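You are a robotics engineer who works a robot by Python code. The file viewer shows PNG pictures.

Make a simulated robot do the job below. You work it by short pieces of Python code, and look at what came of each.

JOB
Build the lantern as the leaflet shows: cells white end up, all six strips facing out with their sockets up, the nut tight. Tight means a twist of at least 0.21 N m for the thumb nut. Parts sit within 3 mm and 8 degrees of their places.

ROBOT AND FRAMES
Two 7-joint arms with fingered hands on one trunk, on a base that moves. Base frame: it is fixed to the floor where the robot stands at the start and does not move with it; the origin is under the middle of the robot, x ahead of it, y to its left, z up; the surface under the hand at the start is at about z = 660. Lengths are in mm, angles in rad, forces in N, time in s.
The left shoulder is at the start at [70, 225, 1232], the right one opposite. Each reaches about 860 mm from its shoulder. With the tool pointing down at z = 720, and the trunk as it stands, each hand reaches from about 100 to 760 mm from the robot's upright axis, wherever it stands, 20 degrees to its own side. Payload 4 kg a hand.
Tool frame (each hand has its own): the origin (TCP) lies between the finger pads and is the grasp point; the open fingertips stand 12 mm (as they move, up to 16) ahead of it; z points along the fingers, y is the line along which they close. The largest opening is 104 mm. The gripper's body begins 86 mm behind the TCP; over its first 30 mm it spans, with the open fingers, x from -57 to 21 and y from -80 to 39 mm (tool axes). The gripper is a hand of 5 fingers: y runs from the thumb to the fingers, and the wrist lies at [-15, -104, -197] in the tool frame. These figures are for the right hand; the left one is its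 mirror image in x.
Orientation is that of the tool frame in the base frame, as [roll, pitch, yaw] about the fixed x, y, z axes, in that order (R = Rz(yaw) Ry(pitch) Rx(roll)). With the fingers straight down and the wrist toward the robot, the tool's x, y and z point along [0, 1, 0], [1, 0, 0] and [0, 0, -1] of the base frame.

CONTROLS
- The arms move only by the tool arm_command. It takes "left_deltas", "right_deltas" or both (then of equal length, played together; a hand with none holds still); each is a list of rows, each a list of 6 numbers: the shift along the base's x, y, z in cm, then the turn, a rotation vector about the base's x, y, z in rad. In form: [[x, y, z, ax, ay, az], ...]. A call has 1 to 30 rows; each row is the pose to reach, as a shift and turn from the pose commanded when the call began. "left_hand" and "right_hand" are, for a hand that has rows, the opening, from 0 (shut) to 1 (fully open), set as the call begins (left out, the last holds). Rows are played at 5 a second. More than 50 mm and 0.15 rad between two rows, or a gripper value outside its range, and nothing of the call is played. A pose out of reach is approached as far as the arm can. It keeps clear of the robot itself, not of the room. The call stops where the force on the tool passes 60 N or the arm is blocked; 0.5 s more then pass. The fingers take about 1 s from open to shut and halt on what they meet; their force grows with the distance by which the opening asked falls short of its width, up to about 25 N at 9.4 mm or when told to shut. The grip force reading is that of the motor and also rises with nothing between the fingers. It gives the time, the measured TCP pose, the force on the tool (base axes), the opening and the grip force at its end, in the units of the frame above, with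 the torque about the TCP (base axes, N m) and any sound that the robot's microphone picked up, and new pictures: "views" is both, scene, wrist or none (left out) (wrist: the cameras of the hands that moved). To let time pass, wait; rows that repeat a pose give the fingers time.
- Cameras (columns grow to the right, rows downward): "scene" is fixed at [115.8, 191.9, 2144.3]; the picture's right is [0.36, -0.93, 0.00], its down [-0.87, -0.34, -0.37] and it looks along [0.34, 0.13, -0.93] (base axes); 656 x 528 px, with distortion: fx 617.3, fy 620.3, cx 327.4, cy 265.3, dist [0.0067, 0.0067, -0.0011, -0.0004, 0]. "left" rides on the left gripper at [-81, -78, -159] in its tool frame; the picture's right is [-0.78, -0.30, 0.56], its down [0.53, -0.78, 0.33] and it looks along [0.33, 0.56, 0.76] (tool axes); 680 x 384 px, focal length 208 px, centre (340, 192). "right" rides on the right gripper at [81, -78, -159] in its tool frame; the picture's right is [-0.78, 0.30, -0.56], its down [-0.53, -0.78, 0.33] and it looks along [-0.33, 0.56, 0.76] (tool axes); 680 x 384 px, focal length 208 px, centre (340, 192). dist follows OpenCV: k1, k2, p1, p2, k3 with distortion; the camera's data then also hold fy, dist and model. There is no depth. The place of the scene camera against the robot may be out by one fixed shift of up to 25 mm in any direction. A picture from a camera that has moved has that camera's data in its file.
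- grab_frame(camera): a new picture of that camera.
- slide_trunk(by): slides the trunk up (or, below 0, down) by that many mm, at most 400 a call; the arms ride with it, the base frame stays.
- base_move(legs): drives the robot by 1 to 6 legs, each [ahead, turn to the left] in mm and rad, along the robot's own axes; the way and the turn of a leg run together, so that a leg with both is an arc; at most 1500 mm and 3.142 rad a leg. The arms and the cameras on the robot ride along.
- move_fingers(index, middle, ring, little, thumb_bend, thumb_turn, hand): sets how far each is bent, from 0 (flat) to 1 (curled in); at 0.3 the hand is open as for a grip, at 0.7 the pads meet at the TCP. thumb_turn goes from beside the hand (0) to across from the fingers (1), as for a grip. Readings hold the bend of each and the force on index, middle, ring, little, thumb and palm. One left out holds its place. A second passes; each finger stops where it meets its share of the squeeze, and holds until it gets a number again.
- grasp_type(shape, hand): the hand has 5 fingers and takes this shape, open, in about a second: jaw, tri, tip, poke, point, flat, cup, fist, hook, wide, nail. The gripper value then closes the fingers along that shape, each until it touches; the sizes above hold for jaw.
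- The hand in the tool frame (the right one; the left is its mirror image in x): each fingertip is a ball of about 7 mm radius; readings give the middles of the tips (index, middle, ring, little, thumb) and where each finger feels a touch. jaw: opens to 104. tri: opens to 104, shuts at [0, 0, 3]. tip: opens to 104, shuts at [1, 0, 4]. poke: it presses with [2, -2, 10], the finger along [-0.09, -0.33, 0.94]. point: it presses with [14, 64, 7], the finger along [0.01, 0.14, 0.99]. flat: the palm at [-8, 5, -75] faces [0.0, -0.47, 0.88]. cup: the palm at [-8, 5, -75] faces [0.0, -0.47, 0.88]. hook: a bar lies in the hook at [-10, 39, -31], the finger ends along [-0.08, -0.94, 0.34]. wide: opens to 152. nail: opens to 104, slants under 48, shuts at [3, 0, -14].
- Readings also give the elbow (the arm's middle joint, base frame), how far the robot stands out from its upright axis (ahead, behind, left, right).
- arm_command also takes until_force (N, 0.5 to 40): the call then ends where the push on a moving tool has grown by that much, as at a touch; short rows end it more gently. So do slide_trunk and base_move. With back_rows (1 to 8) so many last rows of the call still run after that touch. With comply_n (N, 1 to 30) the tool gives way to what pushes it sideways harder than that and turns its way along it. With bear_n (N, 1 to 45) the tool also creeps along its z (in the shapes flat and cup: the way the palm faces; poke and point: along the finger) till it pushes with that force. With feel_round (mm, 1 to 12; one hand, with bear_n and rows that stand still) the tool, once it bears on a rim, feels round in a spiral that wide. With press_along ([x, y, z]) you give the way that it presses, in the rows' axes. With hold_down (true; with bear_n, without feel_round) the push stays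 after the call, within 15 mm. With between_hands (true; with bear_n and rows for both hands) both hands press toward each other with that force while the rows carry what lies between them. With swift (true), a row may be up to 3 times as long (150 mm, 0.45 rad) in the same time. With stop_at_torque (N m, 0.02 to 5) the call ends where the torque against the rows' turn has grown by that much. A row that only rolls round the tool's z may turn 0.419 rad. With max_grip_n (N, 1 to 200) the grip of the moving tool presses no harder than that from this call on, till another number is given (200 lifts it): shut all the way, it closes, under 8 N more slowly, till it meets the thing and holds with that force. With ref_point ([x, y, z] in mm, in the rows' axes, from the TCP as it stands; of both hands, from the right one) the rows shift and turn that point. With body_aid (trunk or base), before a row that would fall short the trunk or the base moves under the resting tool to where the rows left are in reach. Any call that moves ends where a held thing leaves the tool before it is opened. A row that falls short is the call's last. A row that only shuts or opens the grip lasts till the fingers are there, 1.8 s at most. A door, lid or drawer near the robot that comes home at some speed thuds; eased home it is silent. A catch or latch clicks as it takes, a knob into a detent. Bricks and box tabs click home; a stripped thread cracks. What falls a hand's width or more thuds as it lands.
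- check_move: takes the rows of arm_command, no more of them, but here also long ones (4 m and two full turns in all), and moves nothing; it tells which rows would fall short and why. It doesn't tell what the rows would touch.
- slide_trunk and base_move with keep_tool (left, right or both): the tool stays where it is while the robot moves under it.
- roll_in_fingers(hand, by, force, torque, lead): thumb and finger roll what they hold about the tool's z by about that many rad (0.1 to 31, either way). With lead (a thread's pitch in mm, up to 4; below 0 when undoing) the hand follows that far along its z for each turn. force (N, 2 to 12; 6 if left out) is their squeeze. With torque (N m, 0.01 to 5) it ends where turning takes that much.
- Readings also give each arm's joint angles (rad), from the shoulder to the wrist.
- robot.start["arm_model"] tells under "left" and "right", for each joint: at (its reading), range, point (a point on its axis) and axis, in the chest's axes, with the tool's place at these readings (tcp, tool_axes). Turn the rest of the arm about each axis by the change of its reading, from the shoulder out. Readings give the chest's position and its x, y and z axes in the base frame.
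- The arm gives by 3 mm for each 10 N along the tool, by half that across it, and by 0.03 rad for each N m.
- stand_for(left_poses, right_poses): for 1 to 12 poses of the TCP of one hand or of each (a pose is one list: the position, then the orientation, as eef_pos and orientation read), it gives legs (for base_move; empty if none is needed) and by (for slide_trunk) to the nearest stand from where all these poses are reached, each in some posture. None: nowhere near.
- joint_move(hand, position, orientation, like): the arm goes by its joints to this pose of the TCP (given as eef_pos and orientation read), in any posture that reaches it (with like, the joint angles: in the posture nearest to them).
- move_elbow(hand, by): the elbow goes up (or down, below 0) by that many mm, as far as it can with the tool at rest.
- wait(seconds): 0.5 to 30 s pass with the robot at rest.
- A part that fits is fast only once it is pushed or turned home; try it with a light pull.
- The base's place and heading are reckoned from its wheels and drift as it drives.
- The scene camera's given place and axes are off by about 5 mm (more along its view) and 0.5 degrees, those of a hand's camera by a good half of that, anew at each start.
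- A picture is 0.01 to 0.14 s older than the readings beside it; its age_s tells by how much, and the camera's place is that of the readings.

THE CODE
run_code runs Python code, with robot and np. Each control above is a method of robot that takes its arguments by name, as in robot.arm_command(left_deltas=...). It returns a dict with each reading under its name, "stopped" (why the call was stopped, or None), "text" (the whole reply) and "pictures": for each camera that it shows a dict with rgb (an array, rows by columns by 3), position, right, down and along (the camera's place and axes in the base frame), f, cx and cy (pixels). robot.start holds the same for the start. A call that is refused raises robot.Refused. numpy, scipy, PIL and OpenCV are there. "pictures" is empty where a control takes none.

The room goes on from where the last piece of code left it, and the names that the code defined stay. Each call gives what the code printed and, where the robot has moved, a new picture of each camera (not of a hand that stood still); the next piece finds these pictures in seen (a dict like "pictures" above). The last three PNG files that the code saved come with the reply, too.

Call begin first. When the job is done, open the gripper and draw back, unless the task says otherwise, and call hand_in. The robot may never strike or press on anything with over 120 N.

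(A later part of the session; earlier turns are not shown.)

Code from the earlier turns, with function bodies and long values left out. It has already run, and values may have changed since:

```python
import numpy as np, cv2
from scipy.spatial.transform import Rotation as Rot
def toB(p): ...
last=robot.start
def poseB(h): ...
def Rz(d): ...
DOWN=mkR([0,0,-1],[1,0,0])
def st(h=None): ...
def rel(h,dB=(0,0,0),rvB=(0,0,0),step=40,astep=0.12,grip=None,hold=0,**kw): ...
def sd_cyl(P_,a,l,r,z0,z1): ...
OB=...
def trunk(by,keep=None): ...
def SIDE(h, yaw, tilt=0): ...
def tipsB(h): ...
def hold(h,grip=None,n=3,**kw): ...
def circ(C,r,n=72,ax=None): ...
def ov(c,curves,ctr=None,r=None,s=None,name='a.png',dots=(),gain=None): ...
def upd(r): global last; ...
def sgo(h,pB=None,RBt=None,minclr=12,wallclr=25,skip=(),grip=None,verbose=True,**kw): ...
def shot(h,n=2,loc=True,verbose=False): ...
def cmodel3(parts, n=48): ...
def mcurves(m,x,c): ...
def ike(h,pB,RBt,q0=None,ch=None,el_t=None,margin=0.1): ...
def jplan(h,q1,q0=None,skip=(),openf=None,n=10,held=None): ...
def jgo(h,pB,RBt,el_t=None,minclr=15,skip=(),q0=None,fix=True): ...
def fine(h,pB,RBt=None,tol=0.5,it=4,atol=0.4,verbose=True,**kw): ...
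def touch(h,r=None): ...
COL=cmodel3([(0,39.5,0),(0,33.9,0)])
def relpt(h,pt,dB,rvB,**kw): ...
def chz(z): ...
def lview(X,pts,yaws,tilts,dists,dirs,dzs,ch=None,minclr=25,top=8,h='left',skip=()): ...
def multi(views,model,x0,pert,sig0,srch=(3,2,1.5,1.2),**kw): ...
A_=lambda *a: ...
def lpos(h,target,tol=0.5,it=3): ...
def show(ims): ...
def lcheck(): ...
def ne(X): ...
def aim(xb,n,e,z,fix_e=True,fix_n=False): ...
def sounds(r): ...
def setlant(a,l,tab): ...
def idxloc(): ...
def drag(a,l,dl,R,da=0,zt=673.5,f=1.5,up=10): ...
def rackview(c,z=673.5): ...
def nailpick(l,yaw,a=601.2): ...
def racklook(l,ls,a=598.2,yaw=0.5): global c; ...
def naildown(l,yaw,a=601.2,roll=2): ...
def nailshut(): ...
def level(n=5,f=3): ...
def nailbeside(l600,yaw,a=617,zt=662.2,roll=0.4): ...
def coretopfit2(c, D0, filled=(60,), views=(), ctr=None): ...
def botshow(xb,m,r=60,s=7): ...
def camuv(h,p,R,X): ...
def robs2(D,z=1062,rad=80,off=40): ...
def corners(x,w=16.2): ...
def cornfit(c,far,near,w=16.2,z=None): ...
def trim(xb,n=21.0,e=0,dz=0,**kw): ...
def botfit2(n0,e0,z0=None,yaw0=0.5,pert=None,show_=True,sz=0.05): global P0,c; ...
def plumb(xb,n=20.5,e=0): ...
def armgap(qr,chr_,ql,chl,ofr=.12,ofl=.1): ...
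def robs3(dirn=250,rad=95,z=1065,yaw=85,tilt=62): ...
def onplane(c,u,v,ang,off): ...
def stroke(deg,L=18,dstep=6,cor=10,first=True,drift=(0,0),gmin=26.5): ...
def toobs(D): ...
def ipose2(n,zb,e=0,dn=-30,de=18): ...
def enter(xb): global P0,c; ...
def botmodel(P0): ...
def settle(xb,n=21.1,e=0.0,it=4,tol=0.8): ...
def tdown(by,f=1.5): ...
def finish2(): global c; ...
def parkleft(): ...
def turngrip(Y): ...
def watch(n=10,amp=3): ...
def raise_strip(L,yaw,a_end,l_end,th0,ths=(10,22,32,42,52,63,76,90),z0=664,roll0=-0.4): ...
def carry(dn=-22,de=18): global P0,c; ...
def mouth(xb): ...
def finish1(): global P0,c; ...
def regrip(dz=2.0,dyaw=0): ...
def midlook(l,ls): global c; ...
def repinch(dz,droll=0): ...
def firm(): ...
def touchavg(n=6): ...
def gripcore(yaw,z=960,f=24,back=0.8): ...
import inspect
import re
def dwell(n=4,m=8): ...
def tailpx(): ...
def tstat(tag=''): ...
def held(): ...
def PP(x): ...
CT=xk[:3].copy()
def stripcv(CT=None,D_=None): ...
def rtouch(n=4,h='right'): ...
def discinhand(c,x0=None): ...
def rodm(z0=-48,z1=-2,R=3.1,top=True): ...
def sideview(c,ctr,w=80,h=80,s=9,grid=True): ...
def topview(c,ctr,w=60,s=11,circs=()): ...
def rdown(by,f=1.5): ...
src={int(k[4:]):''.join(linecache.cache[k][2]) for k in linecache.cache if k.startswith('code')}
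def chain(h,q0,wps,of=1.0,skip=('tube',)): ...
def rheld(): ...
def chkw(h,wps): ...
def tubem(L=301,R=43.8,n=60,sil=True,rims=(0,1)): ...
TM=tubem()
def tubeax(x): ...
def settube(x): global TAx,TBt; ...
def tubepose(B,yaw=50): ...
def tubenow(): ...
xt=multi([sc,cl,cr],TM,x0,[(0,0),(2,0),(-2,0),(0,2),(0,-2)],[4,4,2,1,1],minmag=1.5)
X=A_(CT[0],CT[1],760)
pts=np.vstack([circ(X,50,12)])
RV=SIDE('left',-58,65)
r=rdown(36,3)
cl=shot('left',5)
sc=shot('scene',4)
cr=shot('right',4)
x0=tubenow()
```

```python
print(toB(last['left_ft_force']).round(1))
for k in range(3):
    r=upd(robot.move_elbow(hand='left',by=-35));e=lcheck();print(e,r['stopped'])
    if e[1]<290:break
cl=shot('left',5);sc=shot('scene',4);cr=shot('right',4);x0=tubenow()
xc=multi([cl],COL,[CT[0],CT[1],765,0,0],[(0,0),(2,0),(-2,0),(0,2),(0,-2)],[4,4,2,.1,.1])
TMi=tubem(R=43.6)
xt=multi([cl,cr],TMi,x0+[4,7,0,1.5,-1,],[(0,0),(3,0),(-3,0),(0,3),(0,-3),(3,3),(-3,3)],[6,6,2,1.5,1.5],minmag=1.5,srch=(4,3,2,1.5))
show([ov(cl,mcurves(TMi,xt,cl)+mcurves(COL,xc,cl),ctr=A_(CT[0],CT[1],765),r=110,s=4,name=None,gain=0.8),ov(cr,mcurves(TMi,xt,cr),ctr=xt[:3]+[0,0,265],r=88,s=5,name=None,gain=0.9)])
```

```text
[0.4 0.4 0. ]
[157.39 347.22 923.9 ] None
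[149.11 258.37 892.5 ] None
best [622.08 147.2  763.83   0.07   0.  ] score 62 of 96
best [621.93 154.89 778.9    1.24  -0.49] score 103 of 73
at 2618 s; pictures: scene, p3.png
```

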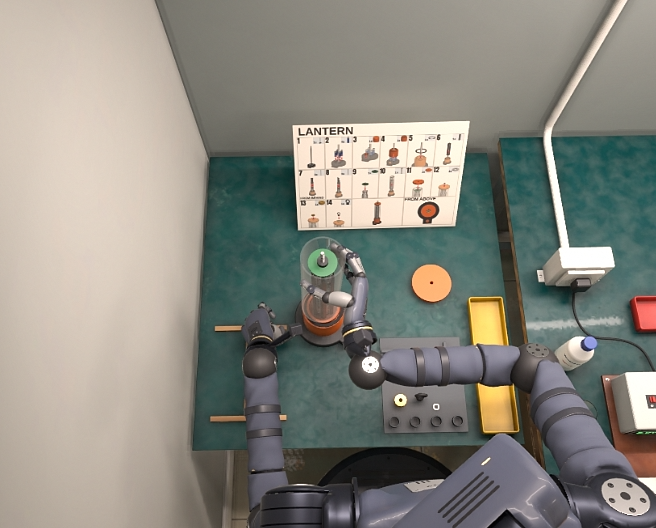

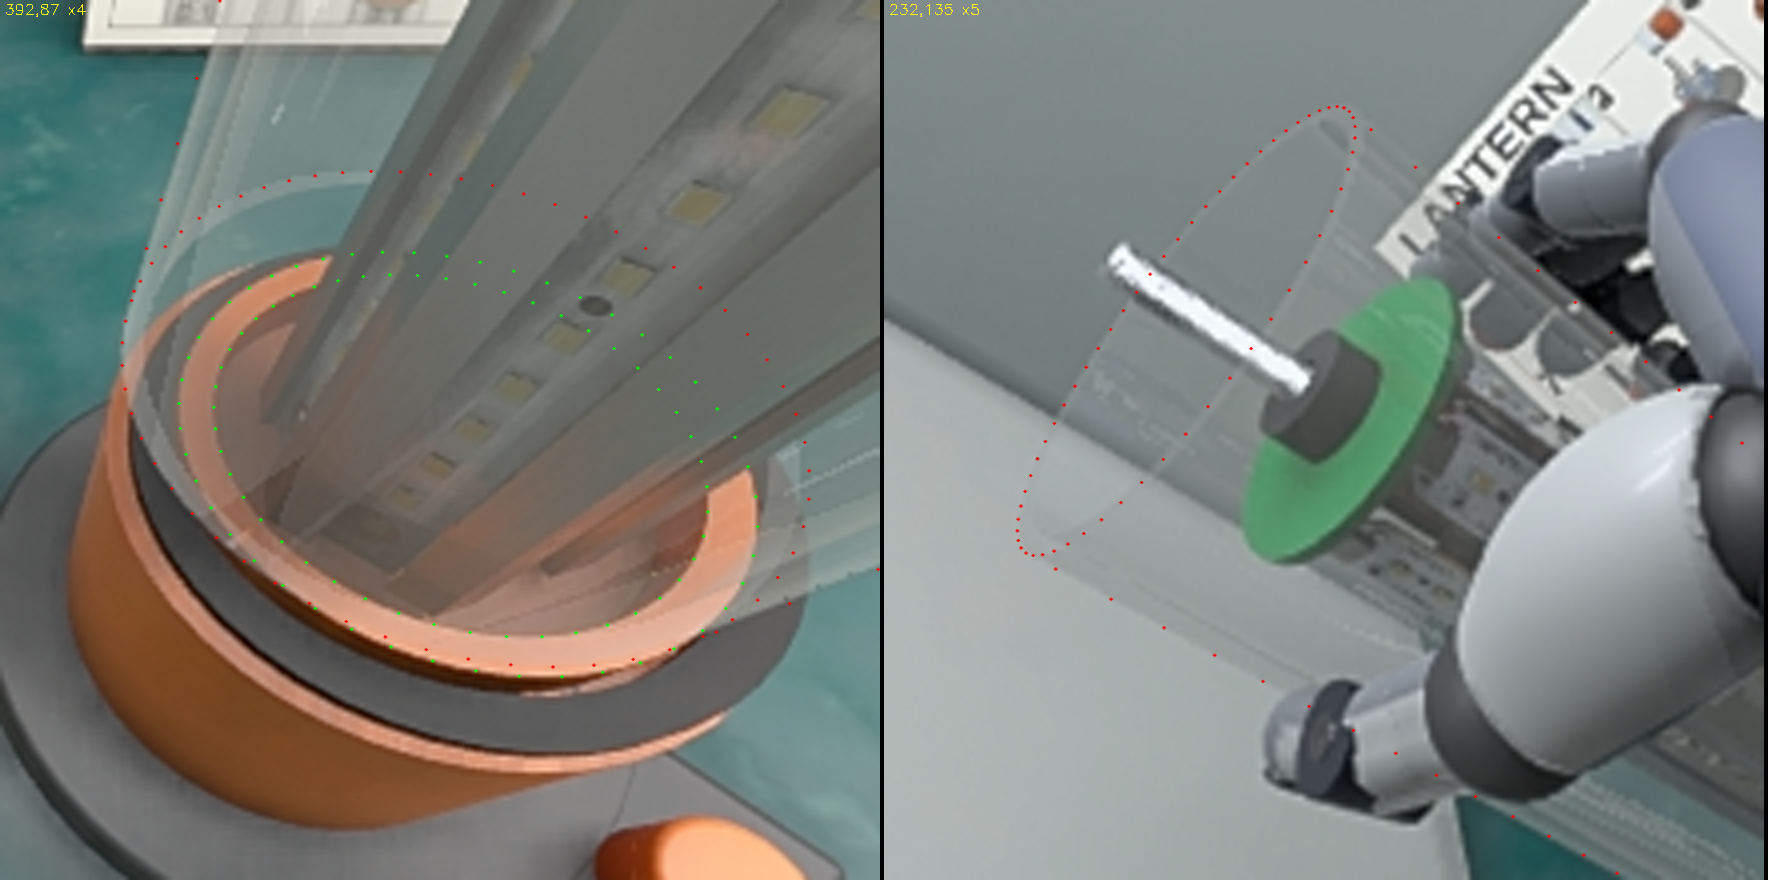

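```python
TM2=tubem(R=43.6,rims=(0,))
def tubefix(xt,xc,dz=0,g=1.0):
    u=tubeax(xt);piv=xt[:3]+u*260;d=g*np.r_[xc[:2]-xt[:2],0];rv=np.cross([0,0,-1.],d)/260
    return relpt('right',piv,[0,0,dz],rv,step=3,astep=0.008,hold=2,until_force=3)
def tubemeas(xg,show_=True):
    global cl,cr,xc
    cl=shot('left',4);cr=shot('right',3)
    xc=multi([cl],COL,xc,[(0,0),(1,0),(-1,0),(0,1),(0,-1)],[3,3,.3,.1,.1])
    x=multi([cl,cr],TMi,xg,[(0,0),(2,0),(-2,0),(0,2),(0,-2),(2,2),(-2,2),(2,-2),(-2,-2)],[4,4,.5,1,1],minmag=1.5,srch=(3,2,1.5))
    print('rim - collar',(x[:3]-xc[:3]).round(1),'top',(x[:3]+tubeax(x)*301).round(1))
    if show_:show([ov(cl,mcurves(TMi,x,cl)+mcurves(COL,xc,cl),ctr=A_(CT[0],CT[1],765),r=110,s=4,name=None,gain=0.8)])
    return x
settube(xt);tubefix(xt,xc,dz=-10)
xt=tubemeas(tubenow());rtouch(2)
```

```text
in tool [-245.7   -3.7   15.8] [ 1.    0.02 -0.08]
best [622.09 147.05 763.83   0.07   0.05] score 62 of 96
best [623.07 148.17 768.85  -0.26  -0.86] score 109 of 74
rim - collar [1.  1.1 5. ] top [ 618.6  149.5 1069.8]
[[6.1, 43.0, -1.9], [-11.1, 41.9, 2.2], [-26.8, 42.5, 1.0], [-43.0, 37.6, -20.2], [-0.0, -44.2, -8.1]] 78.9 14.4 [10.0, 4.8, 1.7, 1.3, 17.4, 0.0]
at 2620 s; pictures: scene, right, p4.png
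```

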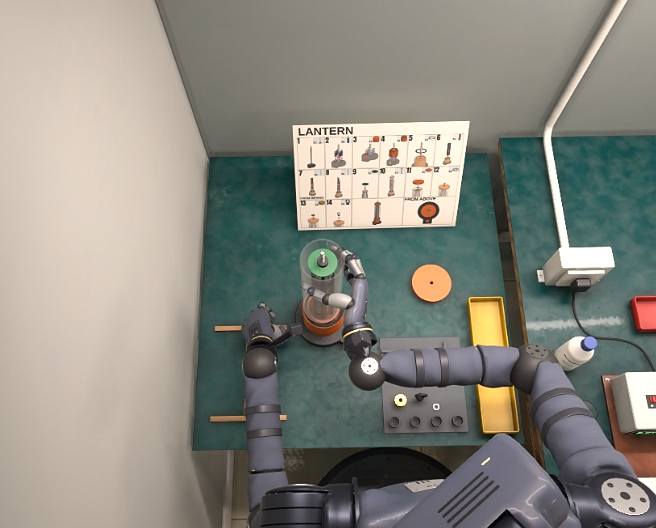

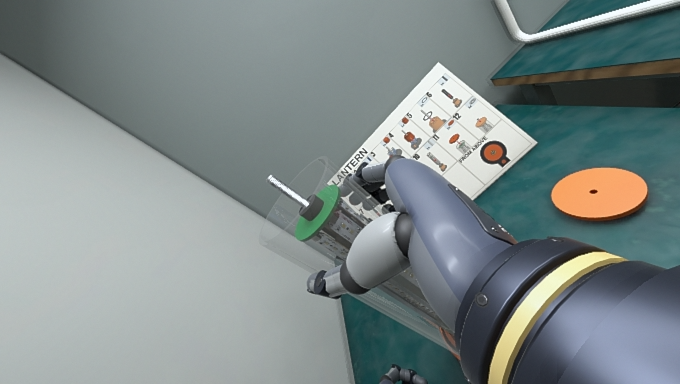

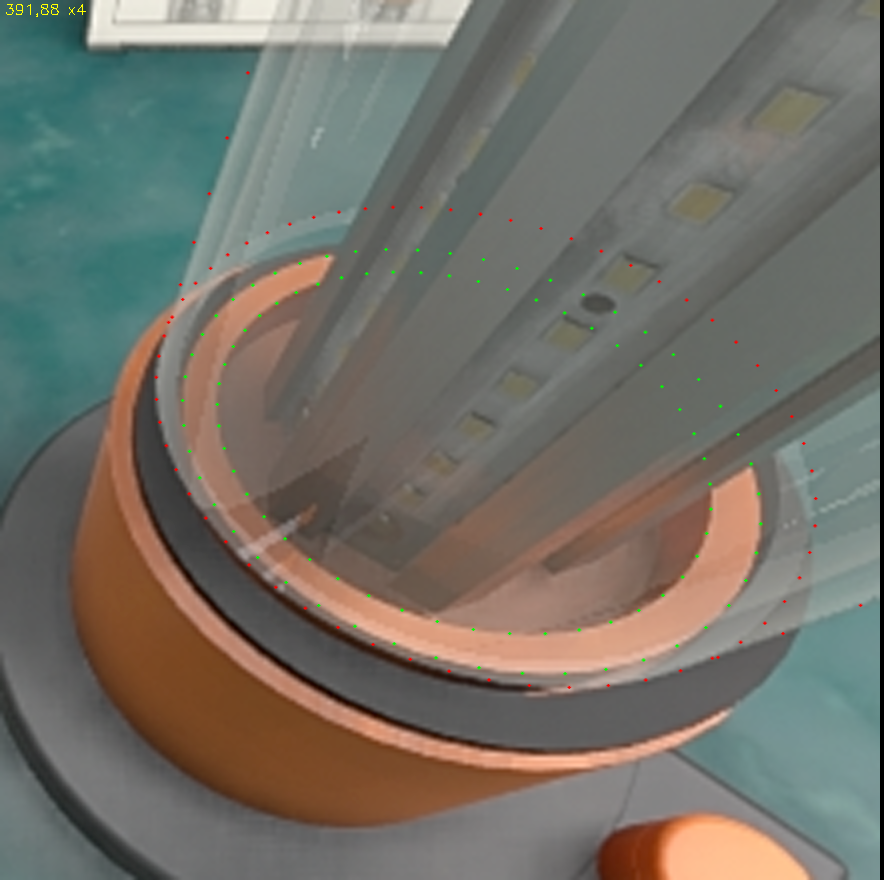

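```python
settube(xt);tubefix(xt,xc,dz=-3)
xt=tubemeas(tubenow(),False)
if np.hypot(*(xt[:2]-xc[:2]))>0.8:
    settube(xt);tubefix(xt,xc,dz=0,g=0.8);xt=tubemeas(tubenow(),False)
settube(xt)
if np.hypot(*(xt[:2]-xc[:2]))<1.1:
    r=rdown(14,2.0);print(tubenow().round(1),lcheck())
    xt=tubemeas(tubenow())
```

```text
in tool [-246.8   -3.    17.7] [ 1.    0.02 -0.08]
best [622.03 147.07 763.99   0.06   0.08] score 64 of 96
best [623.05 149.22 766.11   0.27  -1.3 ] score 115 of 75
rim - collar [1.  2.1 2.1] top [ 616.2  147.8 1067. ]
in tool [-246.2   -4.9   17.7] [ 0.99  0.02 -0.09]
best [622.03 147.01 763.96   0.07   0.07] score 62 of 96
best [621.36 147.75 766.25  -0.15  -0.74] score 123 of 75
rim - collar [-0.7  0.7  2.3] top [ 617.5  148.6 1067.2]
in tool [-246.    -5.4   18.3] [ 0.99  0.02 -0.1 ]
  >> stopped: the force on the tool changed by as much as was asked; the commanded pose is now the measured one
the force on the tool changed by as much as was asked; the commanded pose is now the measured one [ 0.1 -0.4 -0.2] [ 621.6  152.3 1003.3]
[621.1 147.9 756.6  -0.2  -0.7] [146.39 256.25 885.3 ]
best [621.35 147.14 764.47   0.04   0.01] score 62 of 96
best [620.87 147.47 757.83  -0.14  -0.75] score 123 of 77
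rim - collar [-0.5  0.3 -6.6] top [ 617.   148.2 1058.8]
at 2623 s; pictures: scene, right, p5.png
```

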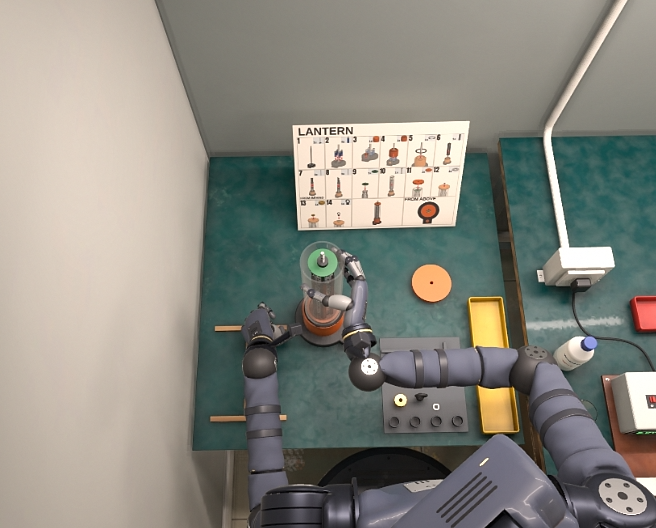

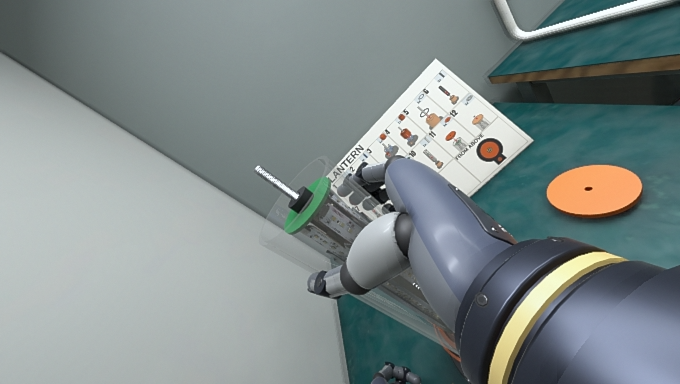

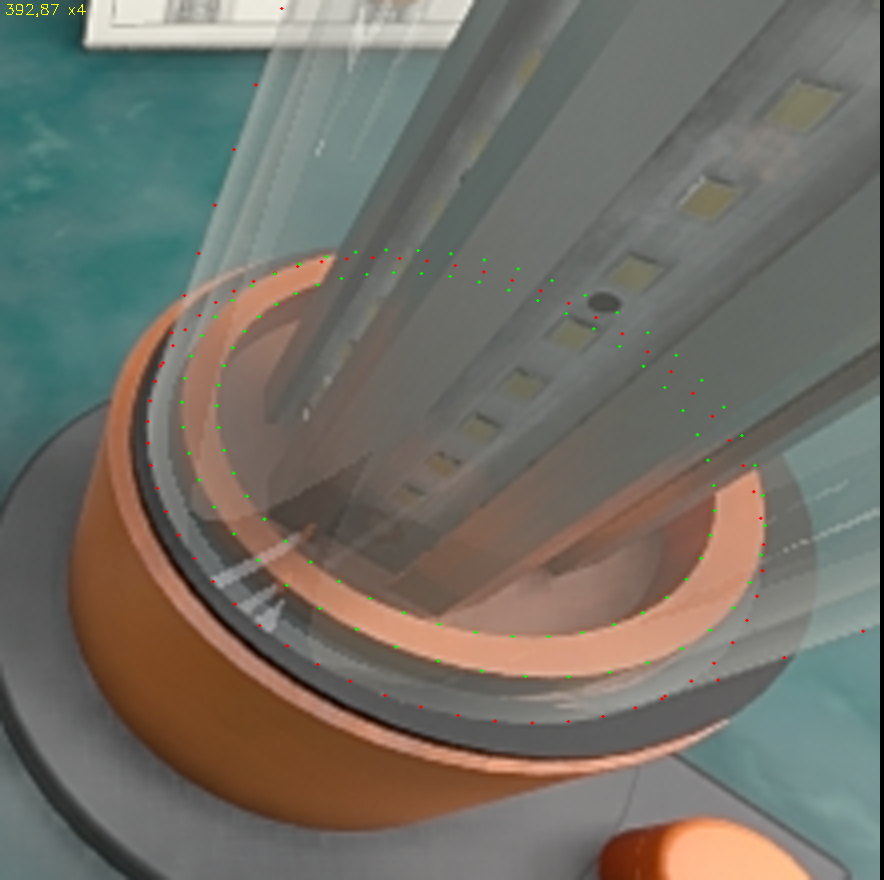

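```python
r=hold('right',0.60,n=4);touch('right');sounds(r)
r=hold('right',0.80,n=4);touch('right');sounds(r)
p,R=poseB('right');zh=np.r_[R[:2,2],0];zh/=np.linalg.norm(zh)
r=rel('right',-30*zh,step=6,until_force=2.5);print(r['stopped']);touch('right')
r=rel('right',-65*zh,step=15,until_force=3);print(r['stopped']);st('right')
xg=np.r_[CT[0]+1,CT[1],757.5,0,0]
cl=shot('left',4);cr=shot('right',4);sc=shot('scene',4)
xt=multi([cr,sc],TMi,xg,[(0,0),(2,0),(-2,0),(0,2),(0,-2)],[4,4,1,1,1],minmag=1.5);print('top',(xt[:3]+tubeax(xt)*301).round(1))
xl=multi([cl],TMi,xt,[(0,0),(2,0),(-2,0),(0,2),(0,-2)],[4,4,1,1,1],minmag=1.5)
show([ov(cl,mcurves(TMi,xl,cl),ctr=A_(CT[0],CT[1],765),r=100,s=4,name=None,gain=0.8),ov(cr,mcurves(TMi,xt,cr),ctr=A_(CT[0],CT[1],1045),r=66,s=6,name=None,gain=0.9)])
```

```text
[] gap 88.6 ff [0.0, 0.0, 0.0, 0.0, 0.0, 0.0] tips [5.5, 52.8, 4.3] [0.4, -54.1, 3.1]
[] gap 120.8 ff [0.1, 0.0, 0.0, 0.0, 0.0, 0.1] tips [5.2, 66.8, -2.0] [-0.3, -68.0, -3.5]
None
[] gap 120.8 ff [0.1, 0.1, 0.0, 0.1, 0.0, 0.0] tips [5.2, 66.8, -2.0] [-0.3, -68.0, -3.5]
None
right B [ 560.14   77.6  1004.3 ] z [0.641, 0.763, -0.09] y [0.767, -0.641, 0.034] F [-0.33  0.24  1.  ] T [-0.03, -0.01, -0.01] gap 120.8 gf 0.0 ff [0.1, 0.0, 0.0, 0.0, 0.0, 0.1] elb [ 391.85 -313.91  991.1 ] q [0.84, 0.22, -1.63, 1.98, 2.46, 1.52, -0.17]
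best [621.2  148.8  756.85   0.19  -0.22] score 221 of 180
top [ 620.1  147.8 1057.9]
best [620.61 147.83 756.56   0.16   0.43] score 41 of 77
at 2631 s; pictures: scene, right, p6.png
```

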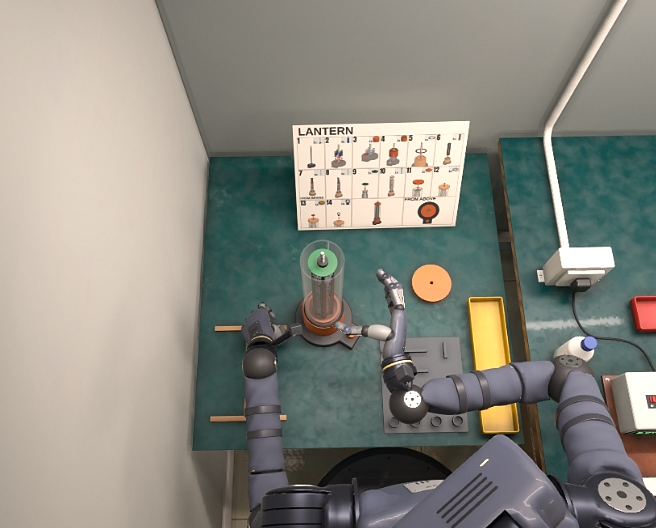

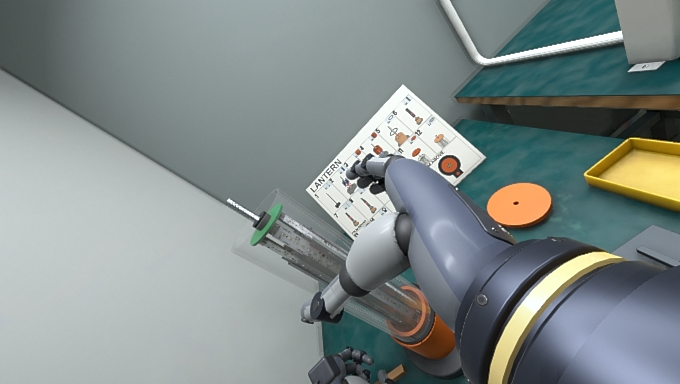

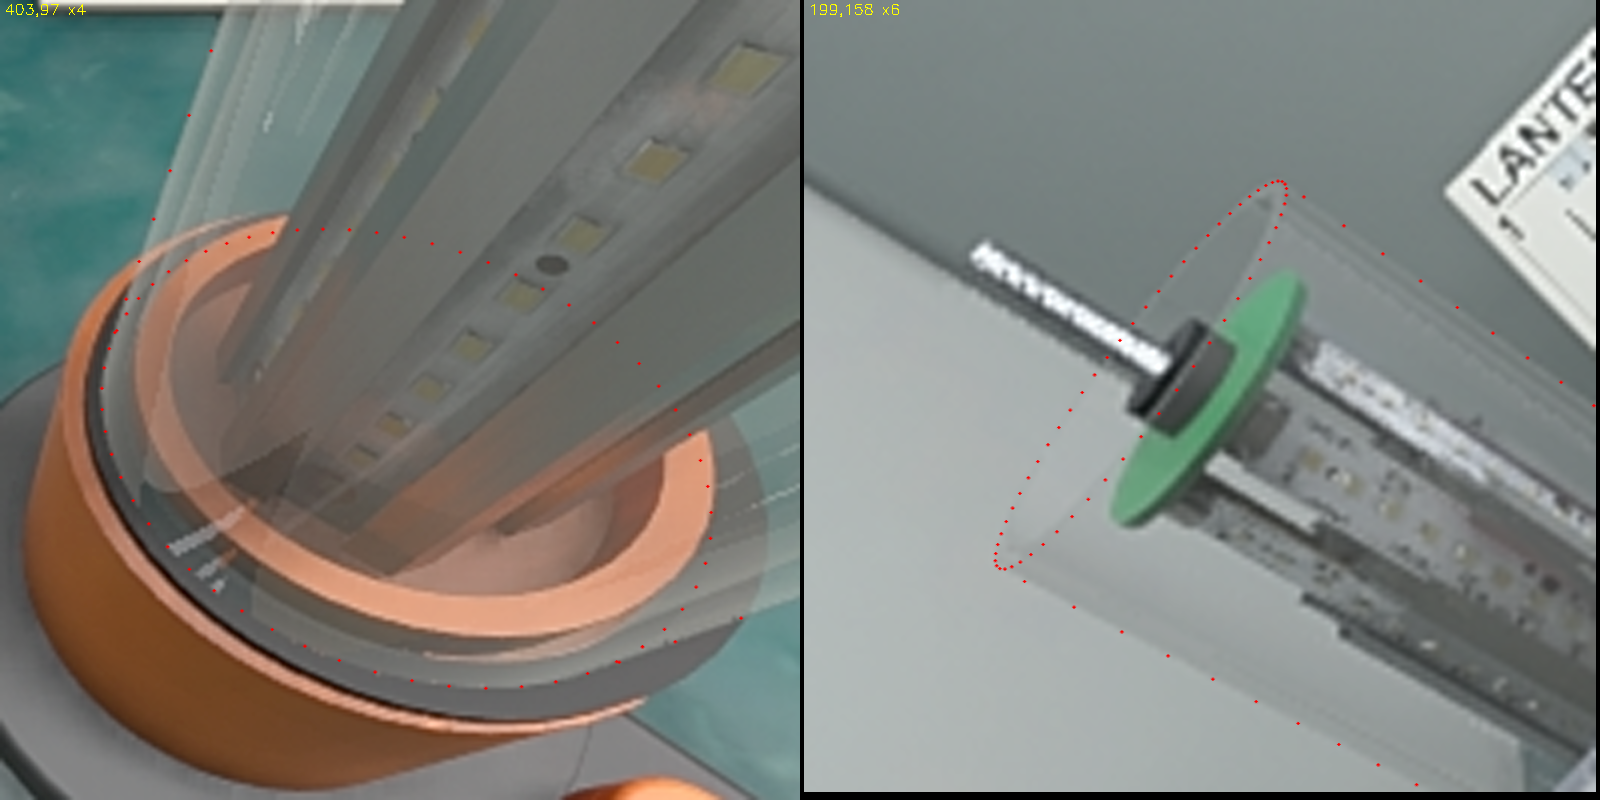

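```python
sgo('left',A_(590,300,790),SIDE('left',-35,60),step=20,astep=0.1,wallclr=20);print(lcheck())
parkleft();print(lcheck())
X=A_(706.9,-130.5,670);pts=np.vstack([circ(X,52,12)])
RVs=lview(X,pts,range(0,121,15),(0,10,20,35),(150,190,230),range(120,261,15),(40,60,80),top=12,minclr=20,h='right')
```

```text
left [589.8 301.4 788.2] elb [137. 271. 890.] [(57, 'core', 51), (79, 'wall', 41)]
[137.45 270.75 890.4 ]
left [570.7 340.  850.1] elb [115. 258. 887.] plan [115. 250. 887.] [(60, 'core', 51, 0.1), (67, 'wall', 2, 1.0)]
[115.07 258.45 887.4 ]
at 2635 s; pictures: scene, left
```

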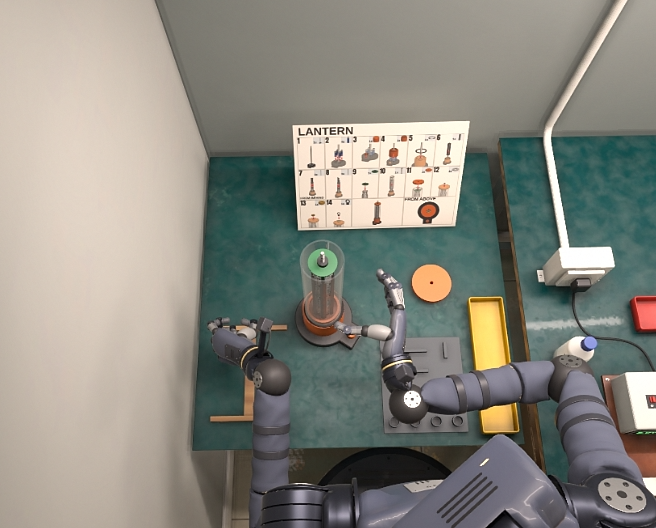

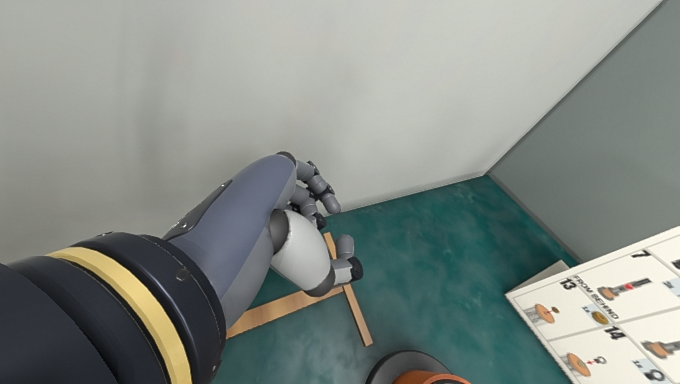

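```python
p,R=poseB('right');OB['cap']=lambda P_:sd_cyl(P_,706.9,-130.5,51,660,678)
sgo('right',A_(640,-120,1010),SIDE('right',35,5),step=25,astep=0.08);st('right')
RC=Rz(50)@DOWN;best=None
for P_ in(A_(660,-130,930),A_(680,-150,900),A_(640,-150,950)):
    q,e,el=ike('right',P_,RC,q0=[1.5,.6,-2.0,1.7,.8,-.6,.8],el_t=1230);w=jplan('right',q);print(P_,q.round(2),round(e,1),el.round(),w[:3])
    if e<1 and (best is None or w[0][0]>best[0]):best=(w[0][0],P_,q)
jgo('right',best[1],RC,el_t=1230,q0=best[2],minclr=50);st('right')
sgo('right',A_(700,-135,745),RC,step=30);st('right');print(last['right_fingertips'])
c=shot('right',4);sc=shot('scene',3)
CAP=cmodel3([(0,50.5,0),(0,3.9,0)],n=72)
xcap=multi([c,sc],CAP,[706.9,-130.5,677.5,0,0],[(0,0),(2,0),(-2,0),(0,2),(0,-2)],[3,3,2,.1,.1])
show([ov(c,[circ(xcap[:3],50.5,36),circ(xcap[:3]-[0,0,9],50.5,36)],ctr=xcap[:3],r=70,s=6,name=None,gain=0.8)])
```

```text
right [ 638.2 -120.4 1008.6] elb [ 354. -450. 1034.] [(81, 'psu', 64), (122, 'bottle', 55)]
right B [ 638.18 -120.38 1008.6 ] z [0.817, 0.57, -0.086] y [0.572, -0.82, -0.0] F [-0.21 -0.24  0.1 ] T [-0.01, 0.03, -0.02] gap 120.8 gf 0.0 ff [0.0, 0.1, 0.0, 0.0, 0.0, 0.0] elb [ 354.25 -450.27 1034.3 ] q [0.85, 0.67, -1.48, 2.11, 2.54, 1.45, -0.03]
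[ 660. -130.  930.] [ 1.66  0.66 -1.96  1.65  1.52 -0.6   0.16] 0.0 [ 421. -450. 1228.] [(42, 'core', 6, 0.6), (80, 'rod', 6, 0.6), (97, 'psu', 64, 0.1)]
[ 680. -150.  900.] [ 1.65  0.63 -2.05  1.54  1.67 -0.5  -0.01] 0.0 [ 427. -442. 1225.] [(70, 'core', 6, 0.6), (96, 'psu', 64, 0.1), (108, 'rod', 6, 0.6)]
[ 640. -150.  950.] [ 1.67  0.76 -1.9   1.76  1.49 -0.66  0.16] 0.0 [ 401. -477. 1229.] [(52, 'core', 6, 0.6), (89, 'rod', 6, 0.6), (98, 'psu', 64, 0.1)]
right [ 680.2 -150.1  900.1] elb [ 420. -446. 1220.] plan [ 428. -440. 1230.] [(70, 'core', 6, 0.6), (97, 'psu', 64, 0.1)]
right B [ 680.21 -150.14  900.1 ] z [-0.004, -0.002, -1.0] y [0.641, 0.768, -0.005] F [ 0.46 -0.19  0.6 ] T [0.01, -0.01, 0.03] gap 120.9 gf 0.1 ff [0.0, 0.0, 0.1, 0.1, 0.0, 0.0] elb [ 420.   -445.57 1219.7 ] q [1.64, 0.64, -2.02, 1.54, 1.66, -0.52, -0.02]
right [ 700.5 -136.3  744.9] elb [ 436. -388. 1106.] [(56, 'cap', 13), (56, 'tray', 34)]
right B [ 700.51 -136.33  744.9 ] z [0.002, -0.002, -1.0] y [0.646, 0.763, -0.001] F [-0.33  0.24  0.1 ] T [-0.01, -0.02, -0.02] gap 120.9 gf 0.1 ff [0.1, 0.1, 0.0, 0.0, 0.1, 0.0] elb [ 435.55 -388.16 1106.3 ] q [1.25, 0.44, -1.92, 1.12, 1.71, -0.38, -0.3]
[[5.2, 66.8, -2.0], [-11.1, 67.8, -1.1], [-27.0, 67.8, -4.3], [-43.0, 62.8, -22.5], [-0.3, -68.0, -3.5]]
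best [ 707.44 -130.4   676.47    0.01    0.05] score 247 of 144
at 2641 s; pictures: scene, right, p0.png
```

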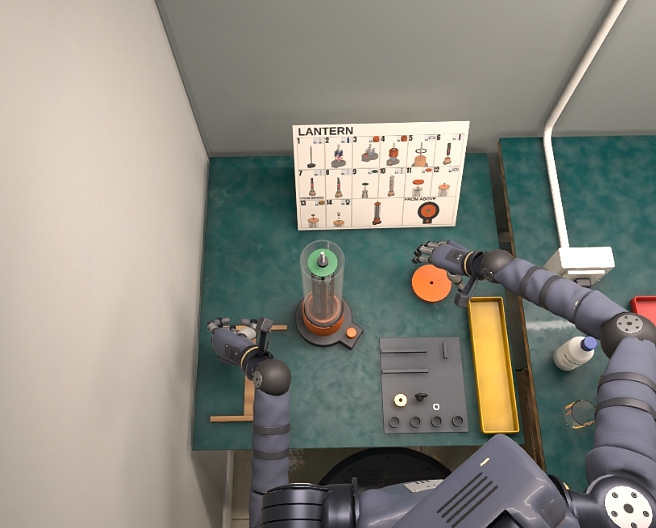

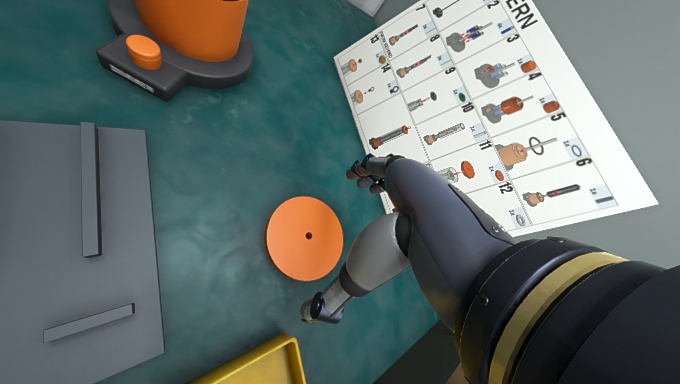

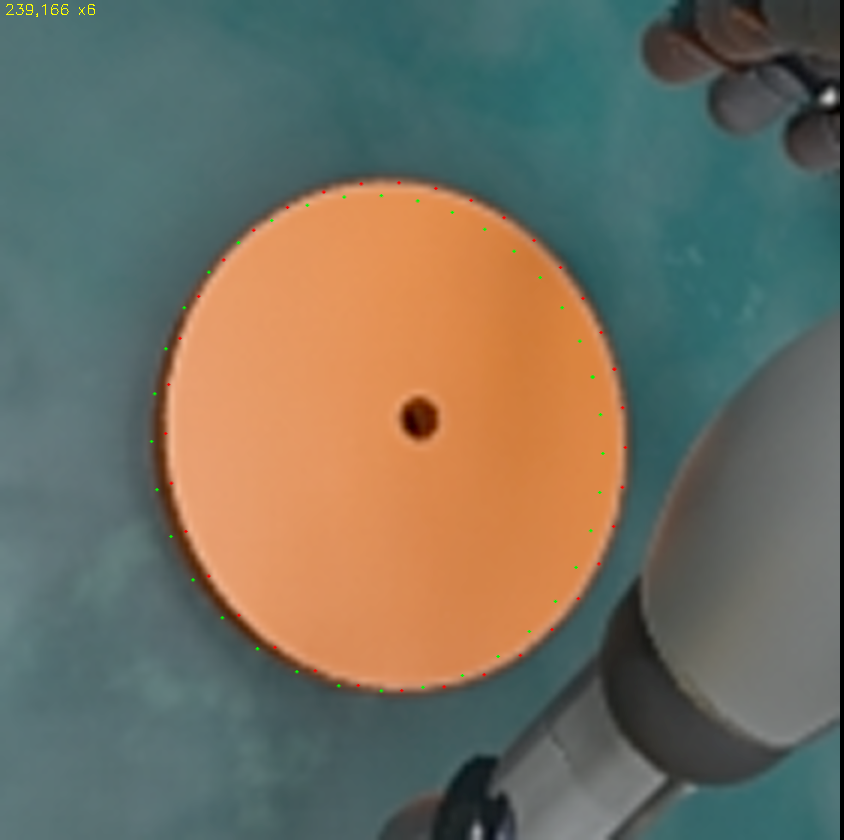

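```python
hold('right',0.745,n=4,max_grip_n=12);print(last['right_fingertips'],last['right_finger_gap'])
CTt=np.array([-5.5,0,0.]);G=A_(xcap[0],xcap[1],672.6)-RC@CTt
sgo('right',G+[0,0,25],RC,step=15,skip=('cap','table'),minclr=5,until_force=3)
c=fine('right',G+[0,0,18],RC,tol=0.6);print(tipsB('right').round(1))
show([ov(c,[circ(xcap[:3],50.5,36)],ctr=xcap[:3],r=90,s=5,name=None,gain=0.8)])
r=rel('right',[0,0,-18],step=2,until_force=2,hold=2);print(r['stopped'],poseB('right')[0].round(1));touch('right')
if not r['stopped']:
    lpos('right',G,tol=0.8,it=1)
    r=hold('right',0.0,n=9,max_grip_n=12);st('right');rtouch(3);print(last['right_fingertips'])
```

```text
[[5.8, 63.3, 0.9], [-10.8, 63.6, 1.2], [-26.9, 63.8, -3.1], [-42.7, 62.1, -22.3], [0.0, -63.5, -1.5]] 112.7
right [ 702.4 -126.1  697. ] elb [ 431. -359. 1065.] [(31, 'tray', 34), (89, 'bottle', 59)]
 fine [-0.07  0.16 -6.61] [-0.41  0.15 -0.21] 43
 fine [ 0.34 -0.65 -0.72] [ 0.08  0.07 -0.25] 41
 fine [-0.1  -1.    0.15] [0.12 0.08 0.28] 41
 fine [-0.36  1.19  0.33] [0.13 0.11 0.29] 41
 fine [-0.41  0.01 -0.48] [ 0.08 -0.39 -0.21] 41
[[ 739.8  -74.2  689.9]
 [ 752.8  -84.6  689.5]
 [ 765.3  -94.8  693.7]
 [ 776.5 -106.2  712.9]
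 [ 663.  -175.2  693.1]]
None [ 701.6 -125.8  672.7]
[] gap 112.8 ff [0.0, 0.0, 0.1, 0.1, 0.0, 0.1] tips [5.8, 63.3, 0.9] [0.0, -63.5, -1.5]
right B [ 702.83 -127.01  673.  ] z [-0.007, -0.003, -1.0] y [0.642, 0.767, -0.007] F [-1.54 -0.34  1.6 ] T [-0.02, -0.02, -0.05] gap 93.9 gf 12.3 ff [6.5, 3.2, 1.8, 0.0, 13.2, 0.0] elb [ 422.   -340.72 1045.7 ] q [1.04, 0.31, -1.74, 0.81, 1.85, -0.41, -0.65]
[[4.7, 48.9, -5.4], [-10.8, 47.9, 4.4], [-24.0, 45.1, -0.0], [0.2, -48.1, -4.2]] 93.7 11.9 [6.6, 3.6, 2.2, 0.0, 13.0, 0.0]
[[6.2, 54.4, 3.7], [-11.0, 52.5, 4.2], [-26.7, 48.7, -0.1], [-43.2, 59.1, -21.3], [-1.0, -55.1, 2.3]]
at 2656 s; pictures: scene, right, p1.png
```

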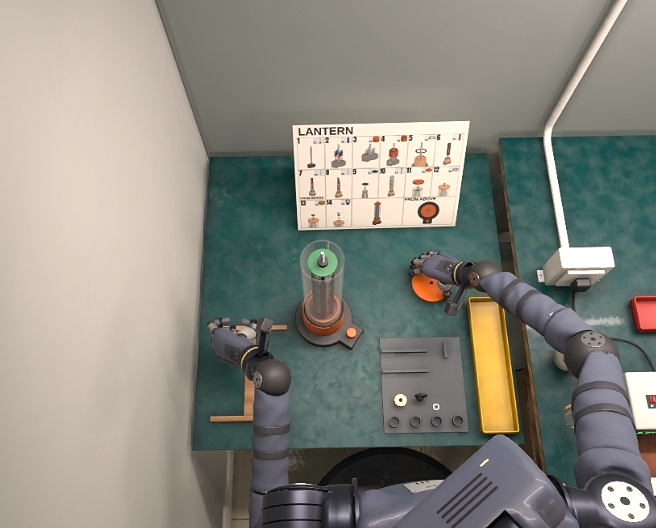

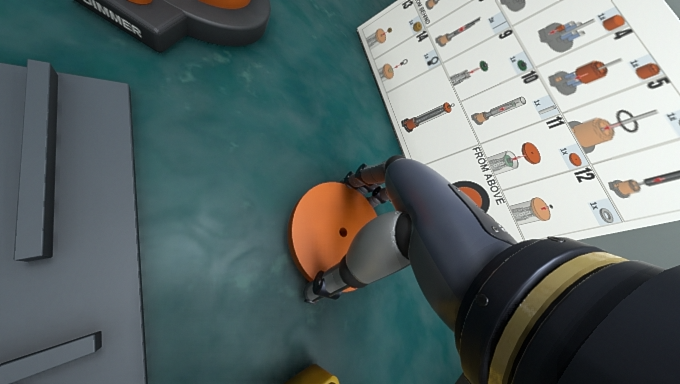

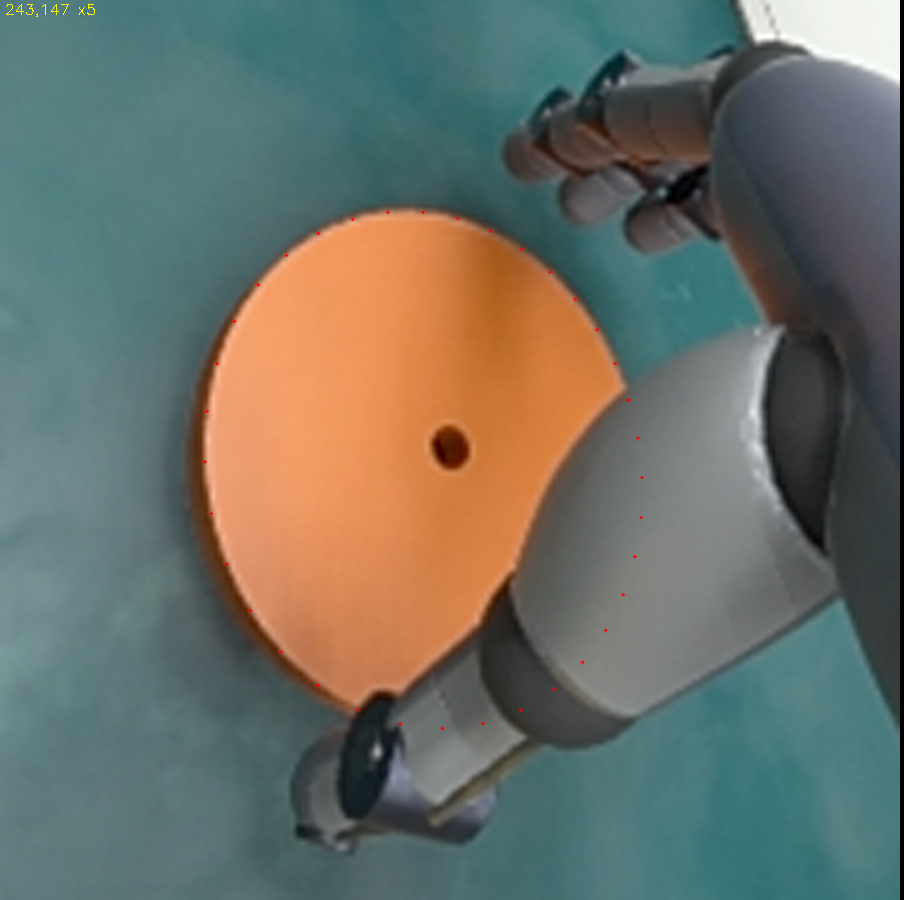

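```python
r=rel('right',[0,0,6],step=2,hold=3);print(toB(r['right_mean force']))
def capinhand(x0=None):
    global c
    c=shot('right',3,loc=False);p,R=c['tool'];x0=np.r_[p+R@A_(-5.5,0,-4.5),0,0] if x0 is None else x0
    x=multi([c],CAP,x0,[(0,0),(1.5,0),(-1.5,0),(0,1.5),(0,-1.5)],[3,3,2,3,3])
    ax=Rot.from_rotvec(np.radians([x[3],x[4],0])).apply([0,0,1]);print('in tool',(R.T@(x[:3]-p)).round(1),(R.T@ax).round(3));return x
rtouch(4);x=capinhand()
for k in range(2):
    for by in(20,-20):r=upd(robot.slide_trunk(by=float(by),keep_tool='left',until_force=10));print(r['stopped'])
    rtouch(8);x=capinhand()
show([ov(c,mcurves(CAP,x,c),ctr=x[:3],r=75,s=6,name=None,gain=0.8)])
```

```text
[-0.25 -0.29 -1.11]
[[3.8, 49.2, -5.1], [-11.2, 48.0, 4.1], [-24.0, 44.9, 0.1], [0.5, -47.8, -3.9]] 93.7 11.8 [6.6, 3.7, 2.6, 0.1, 11.8, 0.0]
best [ 707.64 -129.48  681.13    1.09    0.91] score 82 of 144
in tool [-5.2  0.7 -3.7] [-0.02 -0.01 -1.  ]
None
None
[[4.2, 48.9, -5.0], [-11.1, 48.2, 4.0], [-24.0, 45.9, -0.1], [-0.2, -48.1, -4.2]] 94.6 12.4 [5.6, 3.7, 2.5, 0.0, 11.3, 0.0]
best [ 708.47 -129.44  681.38    0.67    0.82] score 77 of 144
in tool [-5.2  0.9 -3. ] [-0.01 -0.01 -1.  ]
None
None
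[[4.4, 48.9, -4.8], [-10.9, 48.1, 4.6], [-24.1, 45.3, 0.2], [-0.3, -48.0, -3.9]] 96.3 11.4 [6.1, 3.7, 2.3, 0.1, 10.8, 0.0]
best [ 707.78 -129.9   681.46   -0.83   -0.94] score 81 of 144
in tool [-5.   0.6 -2.4] [ 0.03 -0.01 -1.  ]
at 2675 s; pictures: scene, right, p2.png
```

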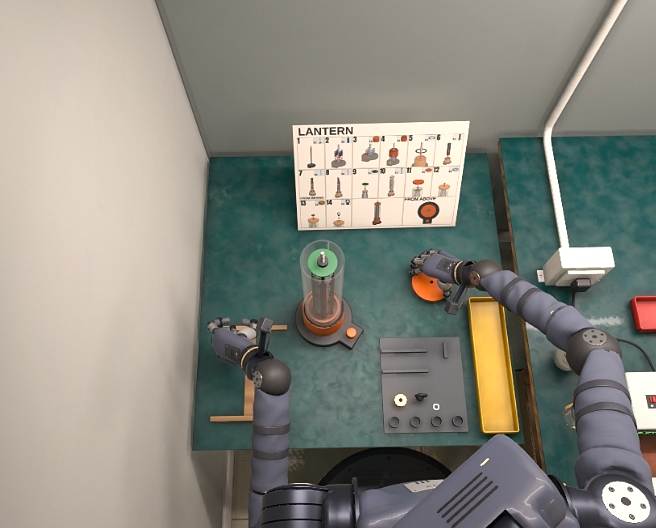

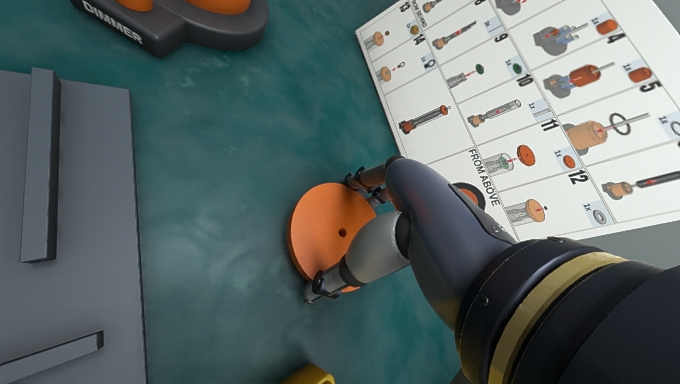

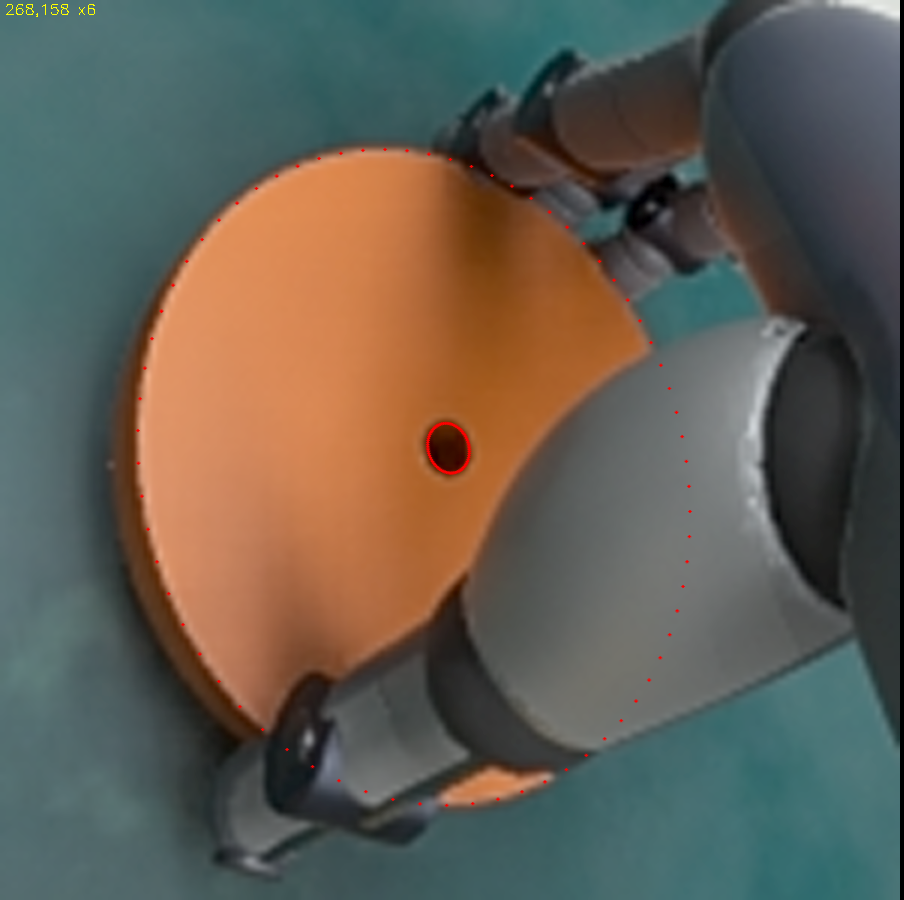

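```python
CPt=np.array([-5.2,0.7,-4.0]);OB.pop('cap',None)
r=rel('right',[-20,0,70],step=12);rheld()
sgo('right',A_(660,-80,940),Rz(55)@DOWN,step=22,astep=0.05);rheld()
trunk(1380-last['chest position'][2],'left');rtouch(2)
sgo('left',A_(640,315,990),SIDE('left',-25,5),step=30,astep=0.1,wallclr=20)
sgo('left',A_(705,245,985),SIDE('left',-55,0),step=25,astep=0.1,wallclr=20);print(lcheck())
LVP=(A_(722,190,985),SIDE('left',-64,0))
sgo('left',*LVP,step=15,astep=0.08,wallclr=20,minclr=18,until_force=4);print(lcheck());rtouch(2)
RT=Rz(60)@DOWN;tg=A_(CT[0]+0.5,CT[1],1122)-RT@CPt
sgo('right',A_(630,0,tg[2]+3),RT,step=20,astep=0.05);rheld()
sgo('right',tg,RT,step=12,skip=('rod',),minclr=5,until_force=3);rtouch(2)
cl=shot('left',3);cr=shot('right',4);p,R=poseB('right');zc=(p+R@CPt)[2];print(zc)
show([sideview(cl,A_(CT[0],CT[1],1094.5),w=120,h=90,s=8)])
show([topview(cr,A_(CT[0],CT[1],zc),w=120,s=6,circs=(3.9,50.5))])
```

```text
right [659.6 -79.6 938.9] elb [ 440. -416. 1241.] [(128, 'core', 2), (166, 'rod', 2)]
trunk None 1377.8
[[4.9, 48.8, -4.1], [-11.2, 48.1, 5.0], [-24.2, 45.1, 0.4], [-0.1, -47.8, -4.6]] 95.3 12.1 [5.5, 3.7, 3.1, 0.0, 10.8, 0.0]
left [640.1 313.9 990.7] elb [ 126.  212. 1049.] [(73, 'wall', 41), (93, 'core', 34)]
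left [705.1 246.2 984.3] elb [ 217.  297. 1071.] [(56, 'core', 34), (68, 'wall', 65)]
[ 216.76  297.33 1071.2 ]
left [721.5 191.7 984.6] elb [ 251.  300. 1081.] [(26, 'core', 30), (64, 'rod', 30)]
[ 251.24  299.89 1081.3 ]
[[4.6, 49.4, -3.6], [-10.9, 47.6, 5.1], [-24.4, 45.8, 0.4], [-0.0, -48.0, -4.2]] 95.3 11.3 [5.8, 3.8, 3.0, 0.0, 11.3, 0.1]
right [ 630.3    1.1 1122.2] elb [ 461. -358. 1424.] [(71, 'core', 6), (91, 'rod', 6)]
right [ 612.8  149.7 1115.1] elb [ 479. -227. 1410.] [(40, 'core', 13), (239, 'wall', 2)]
[[4.9, 49.0, -3.4], [-11.0, 48.3, 4.1], [-23.8, 45.2, 1.1], [0.2, -48.3, -3.4]] 96.2 11.6 [6.3, 3.6, 2.5, 0.0, 11.2, 0.0]
1119.289176447802
e dir [-0.97 -0.25  0.  ] cam [ 580.2  301.2 1063.9] 14
at 2700 s; pictures: scene, right, left, p3.png, p4.png
```

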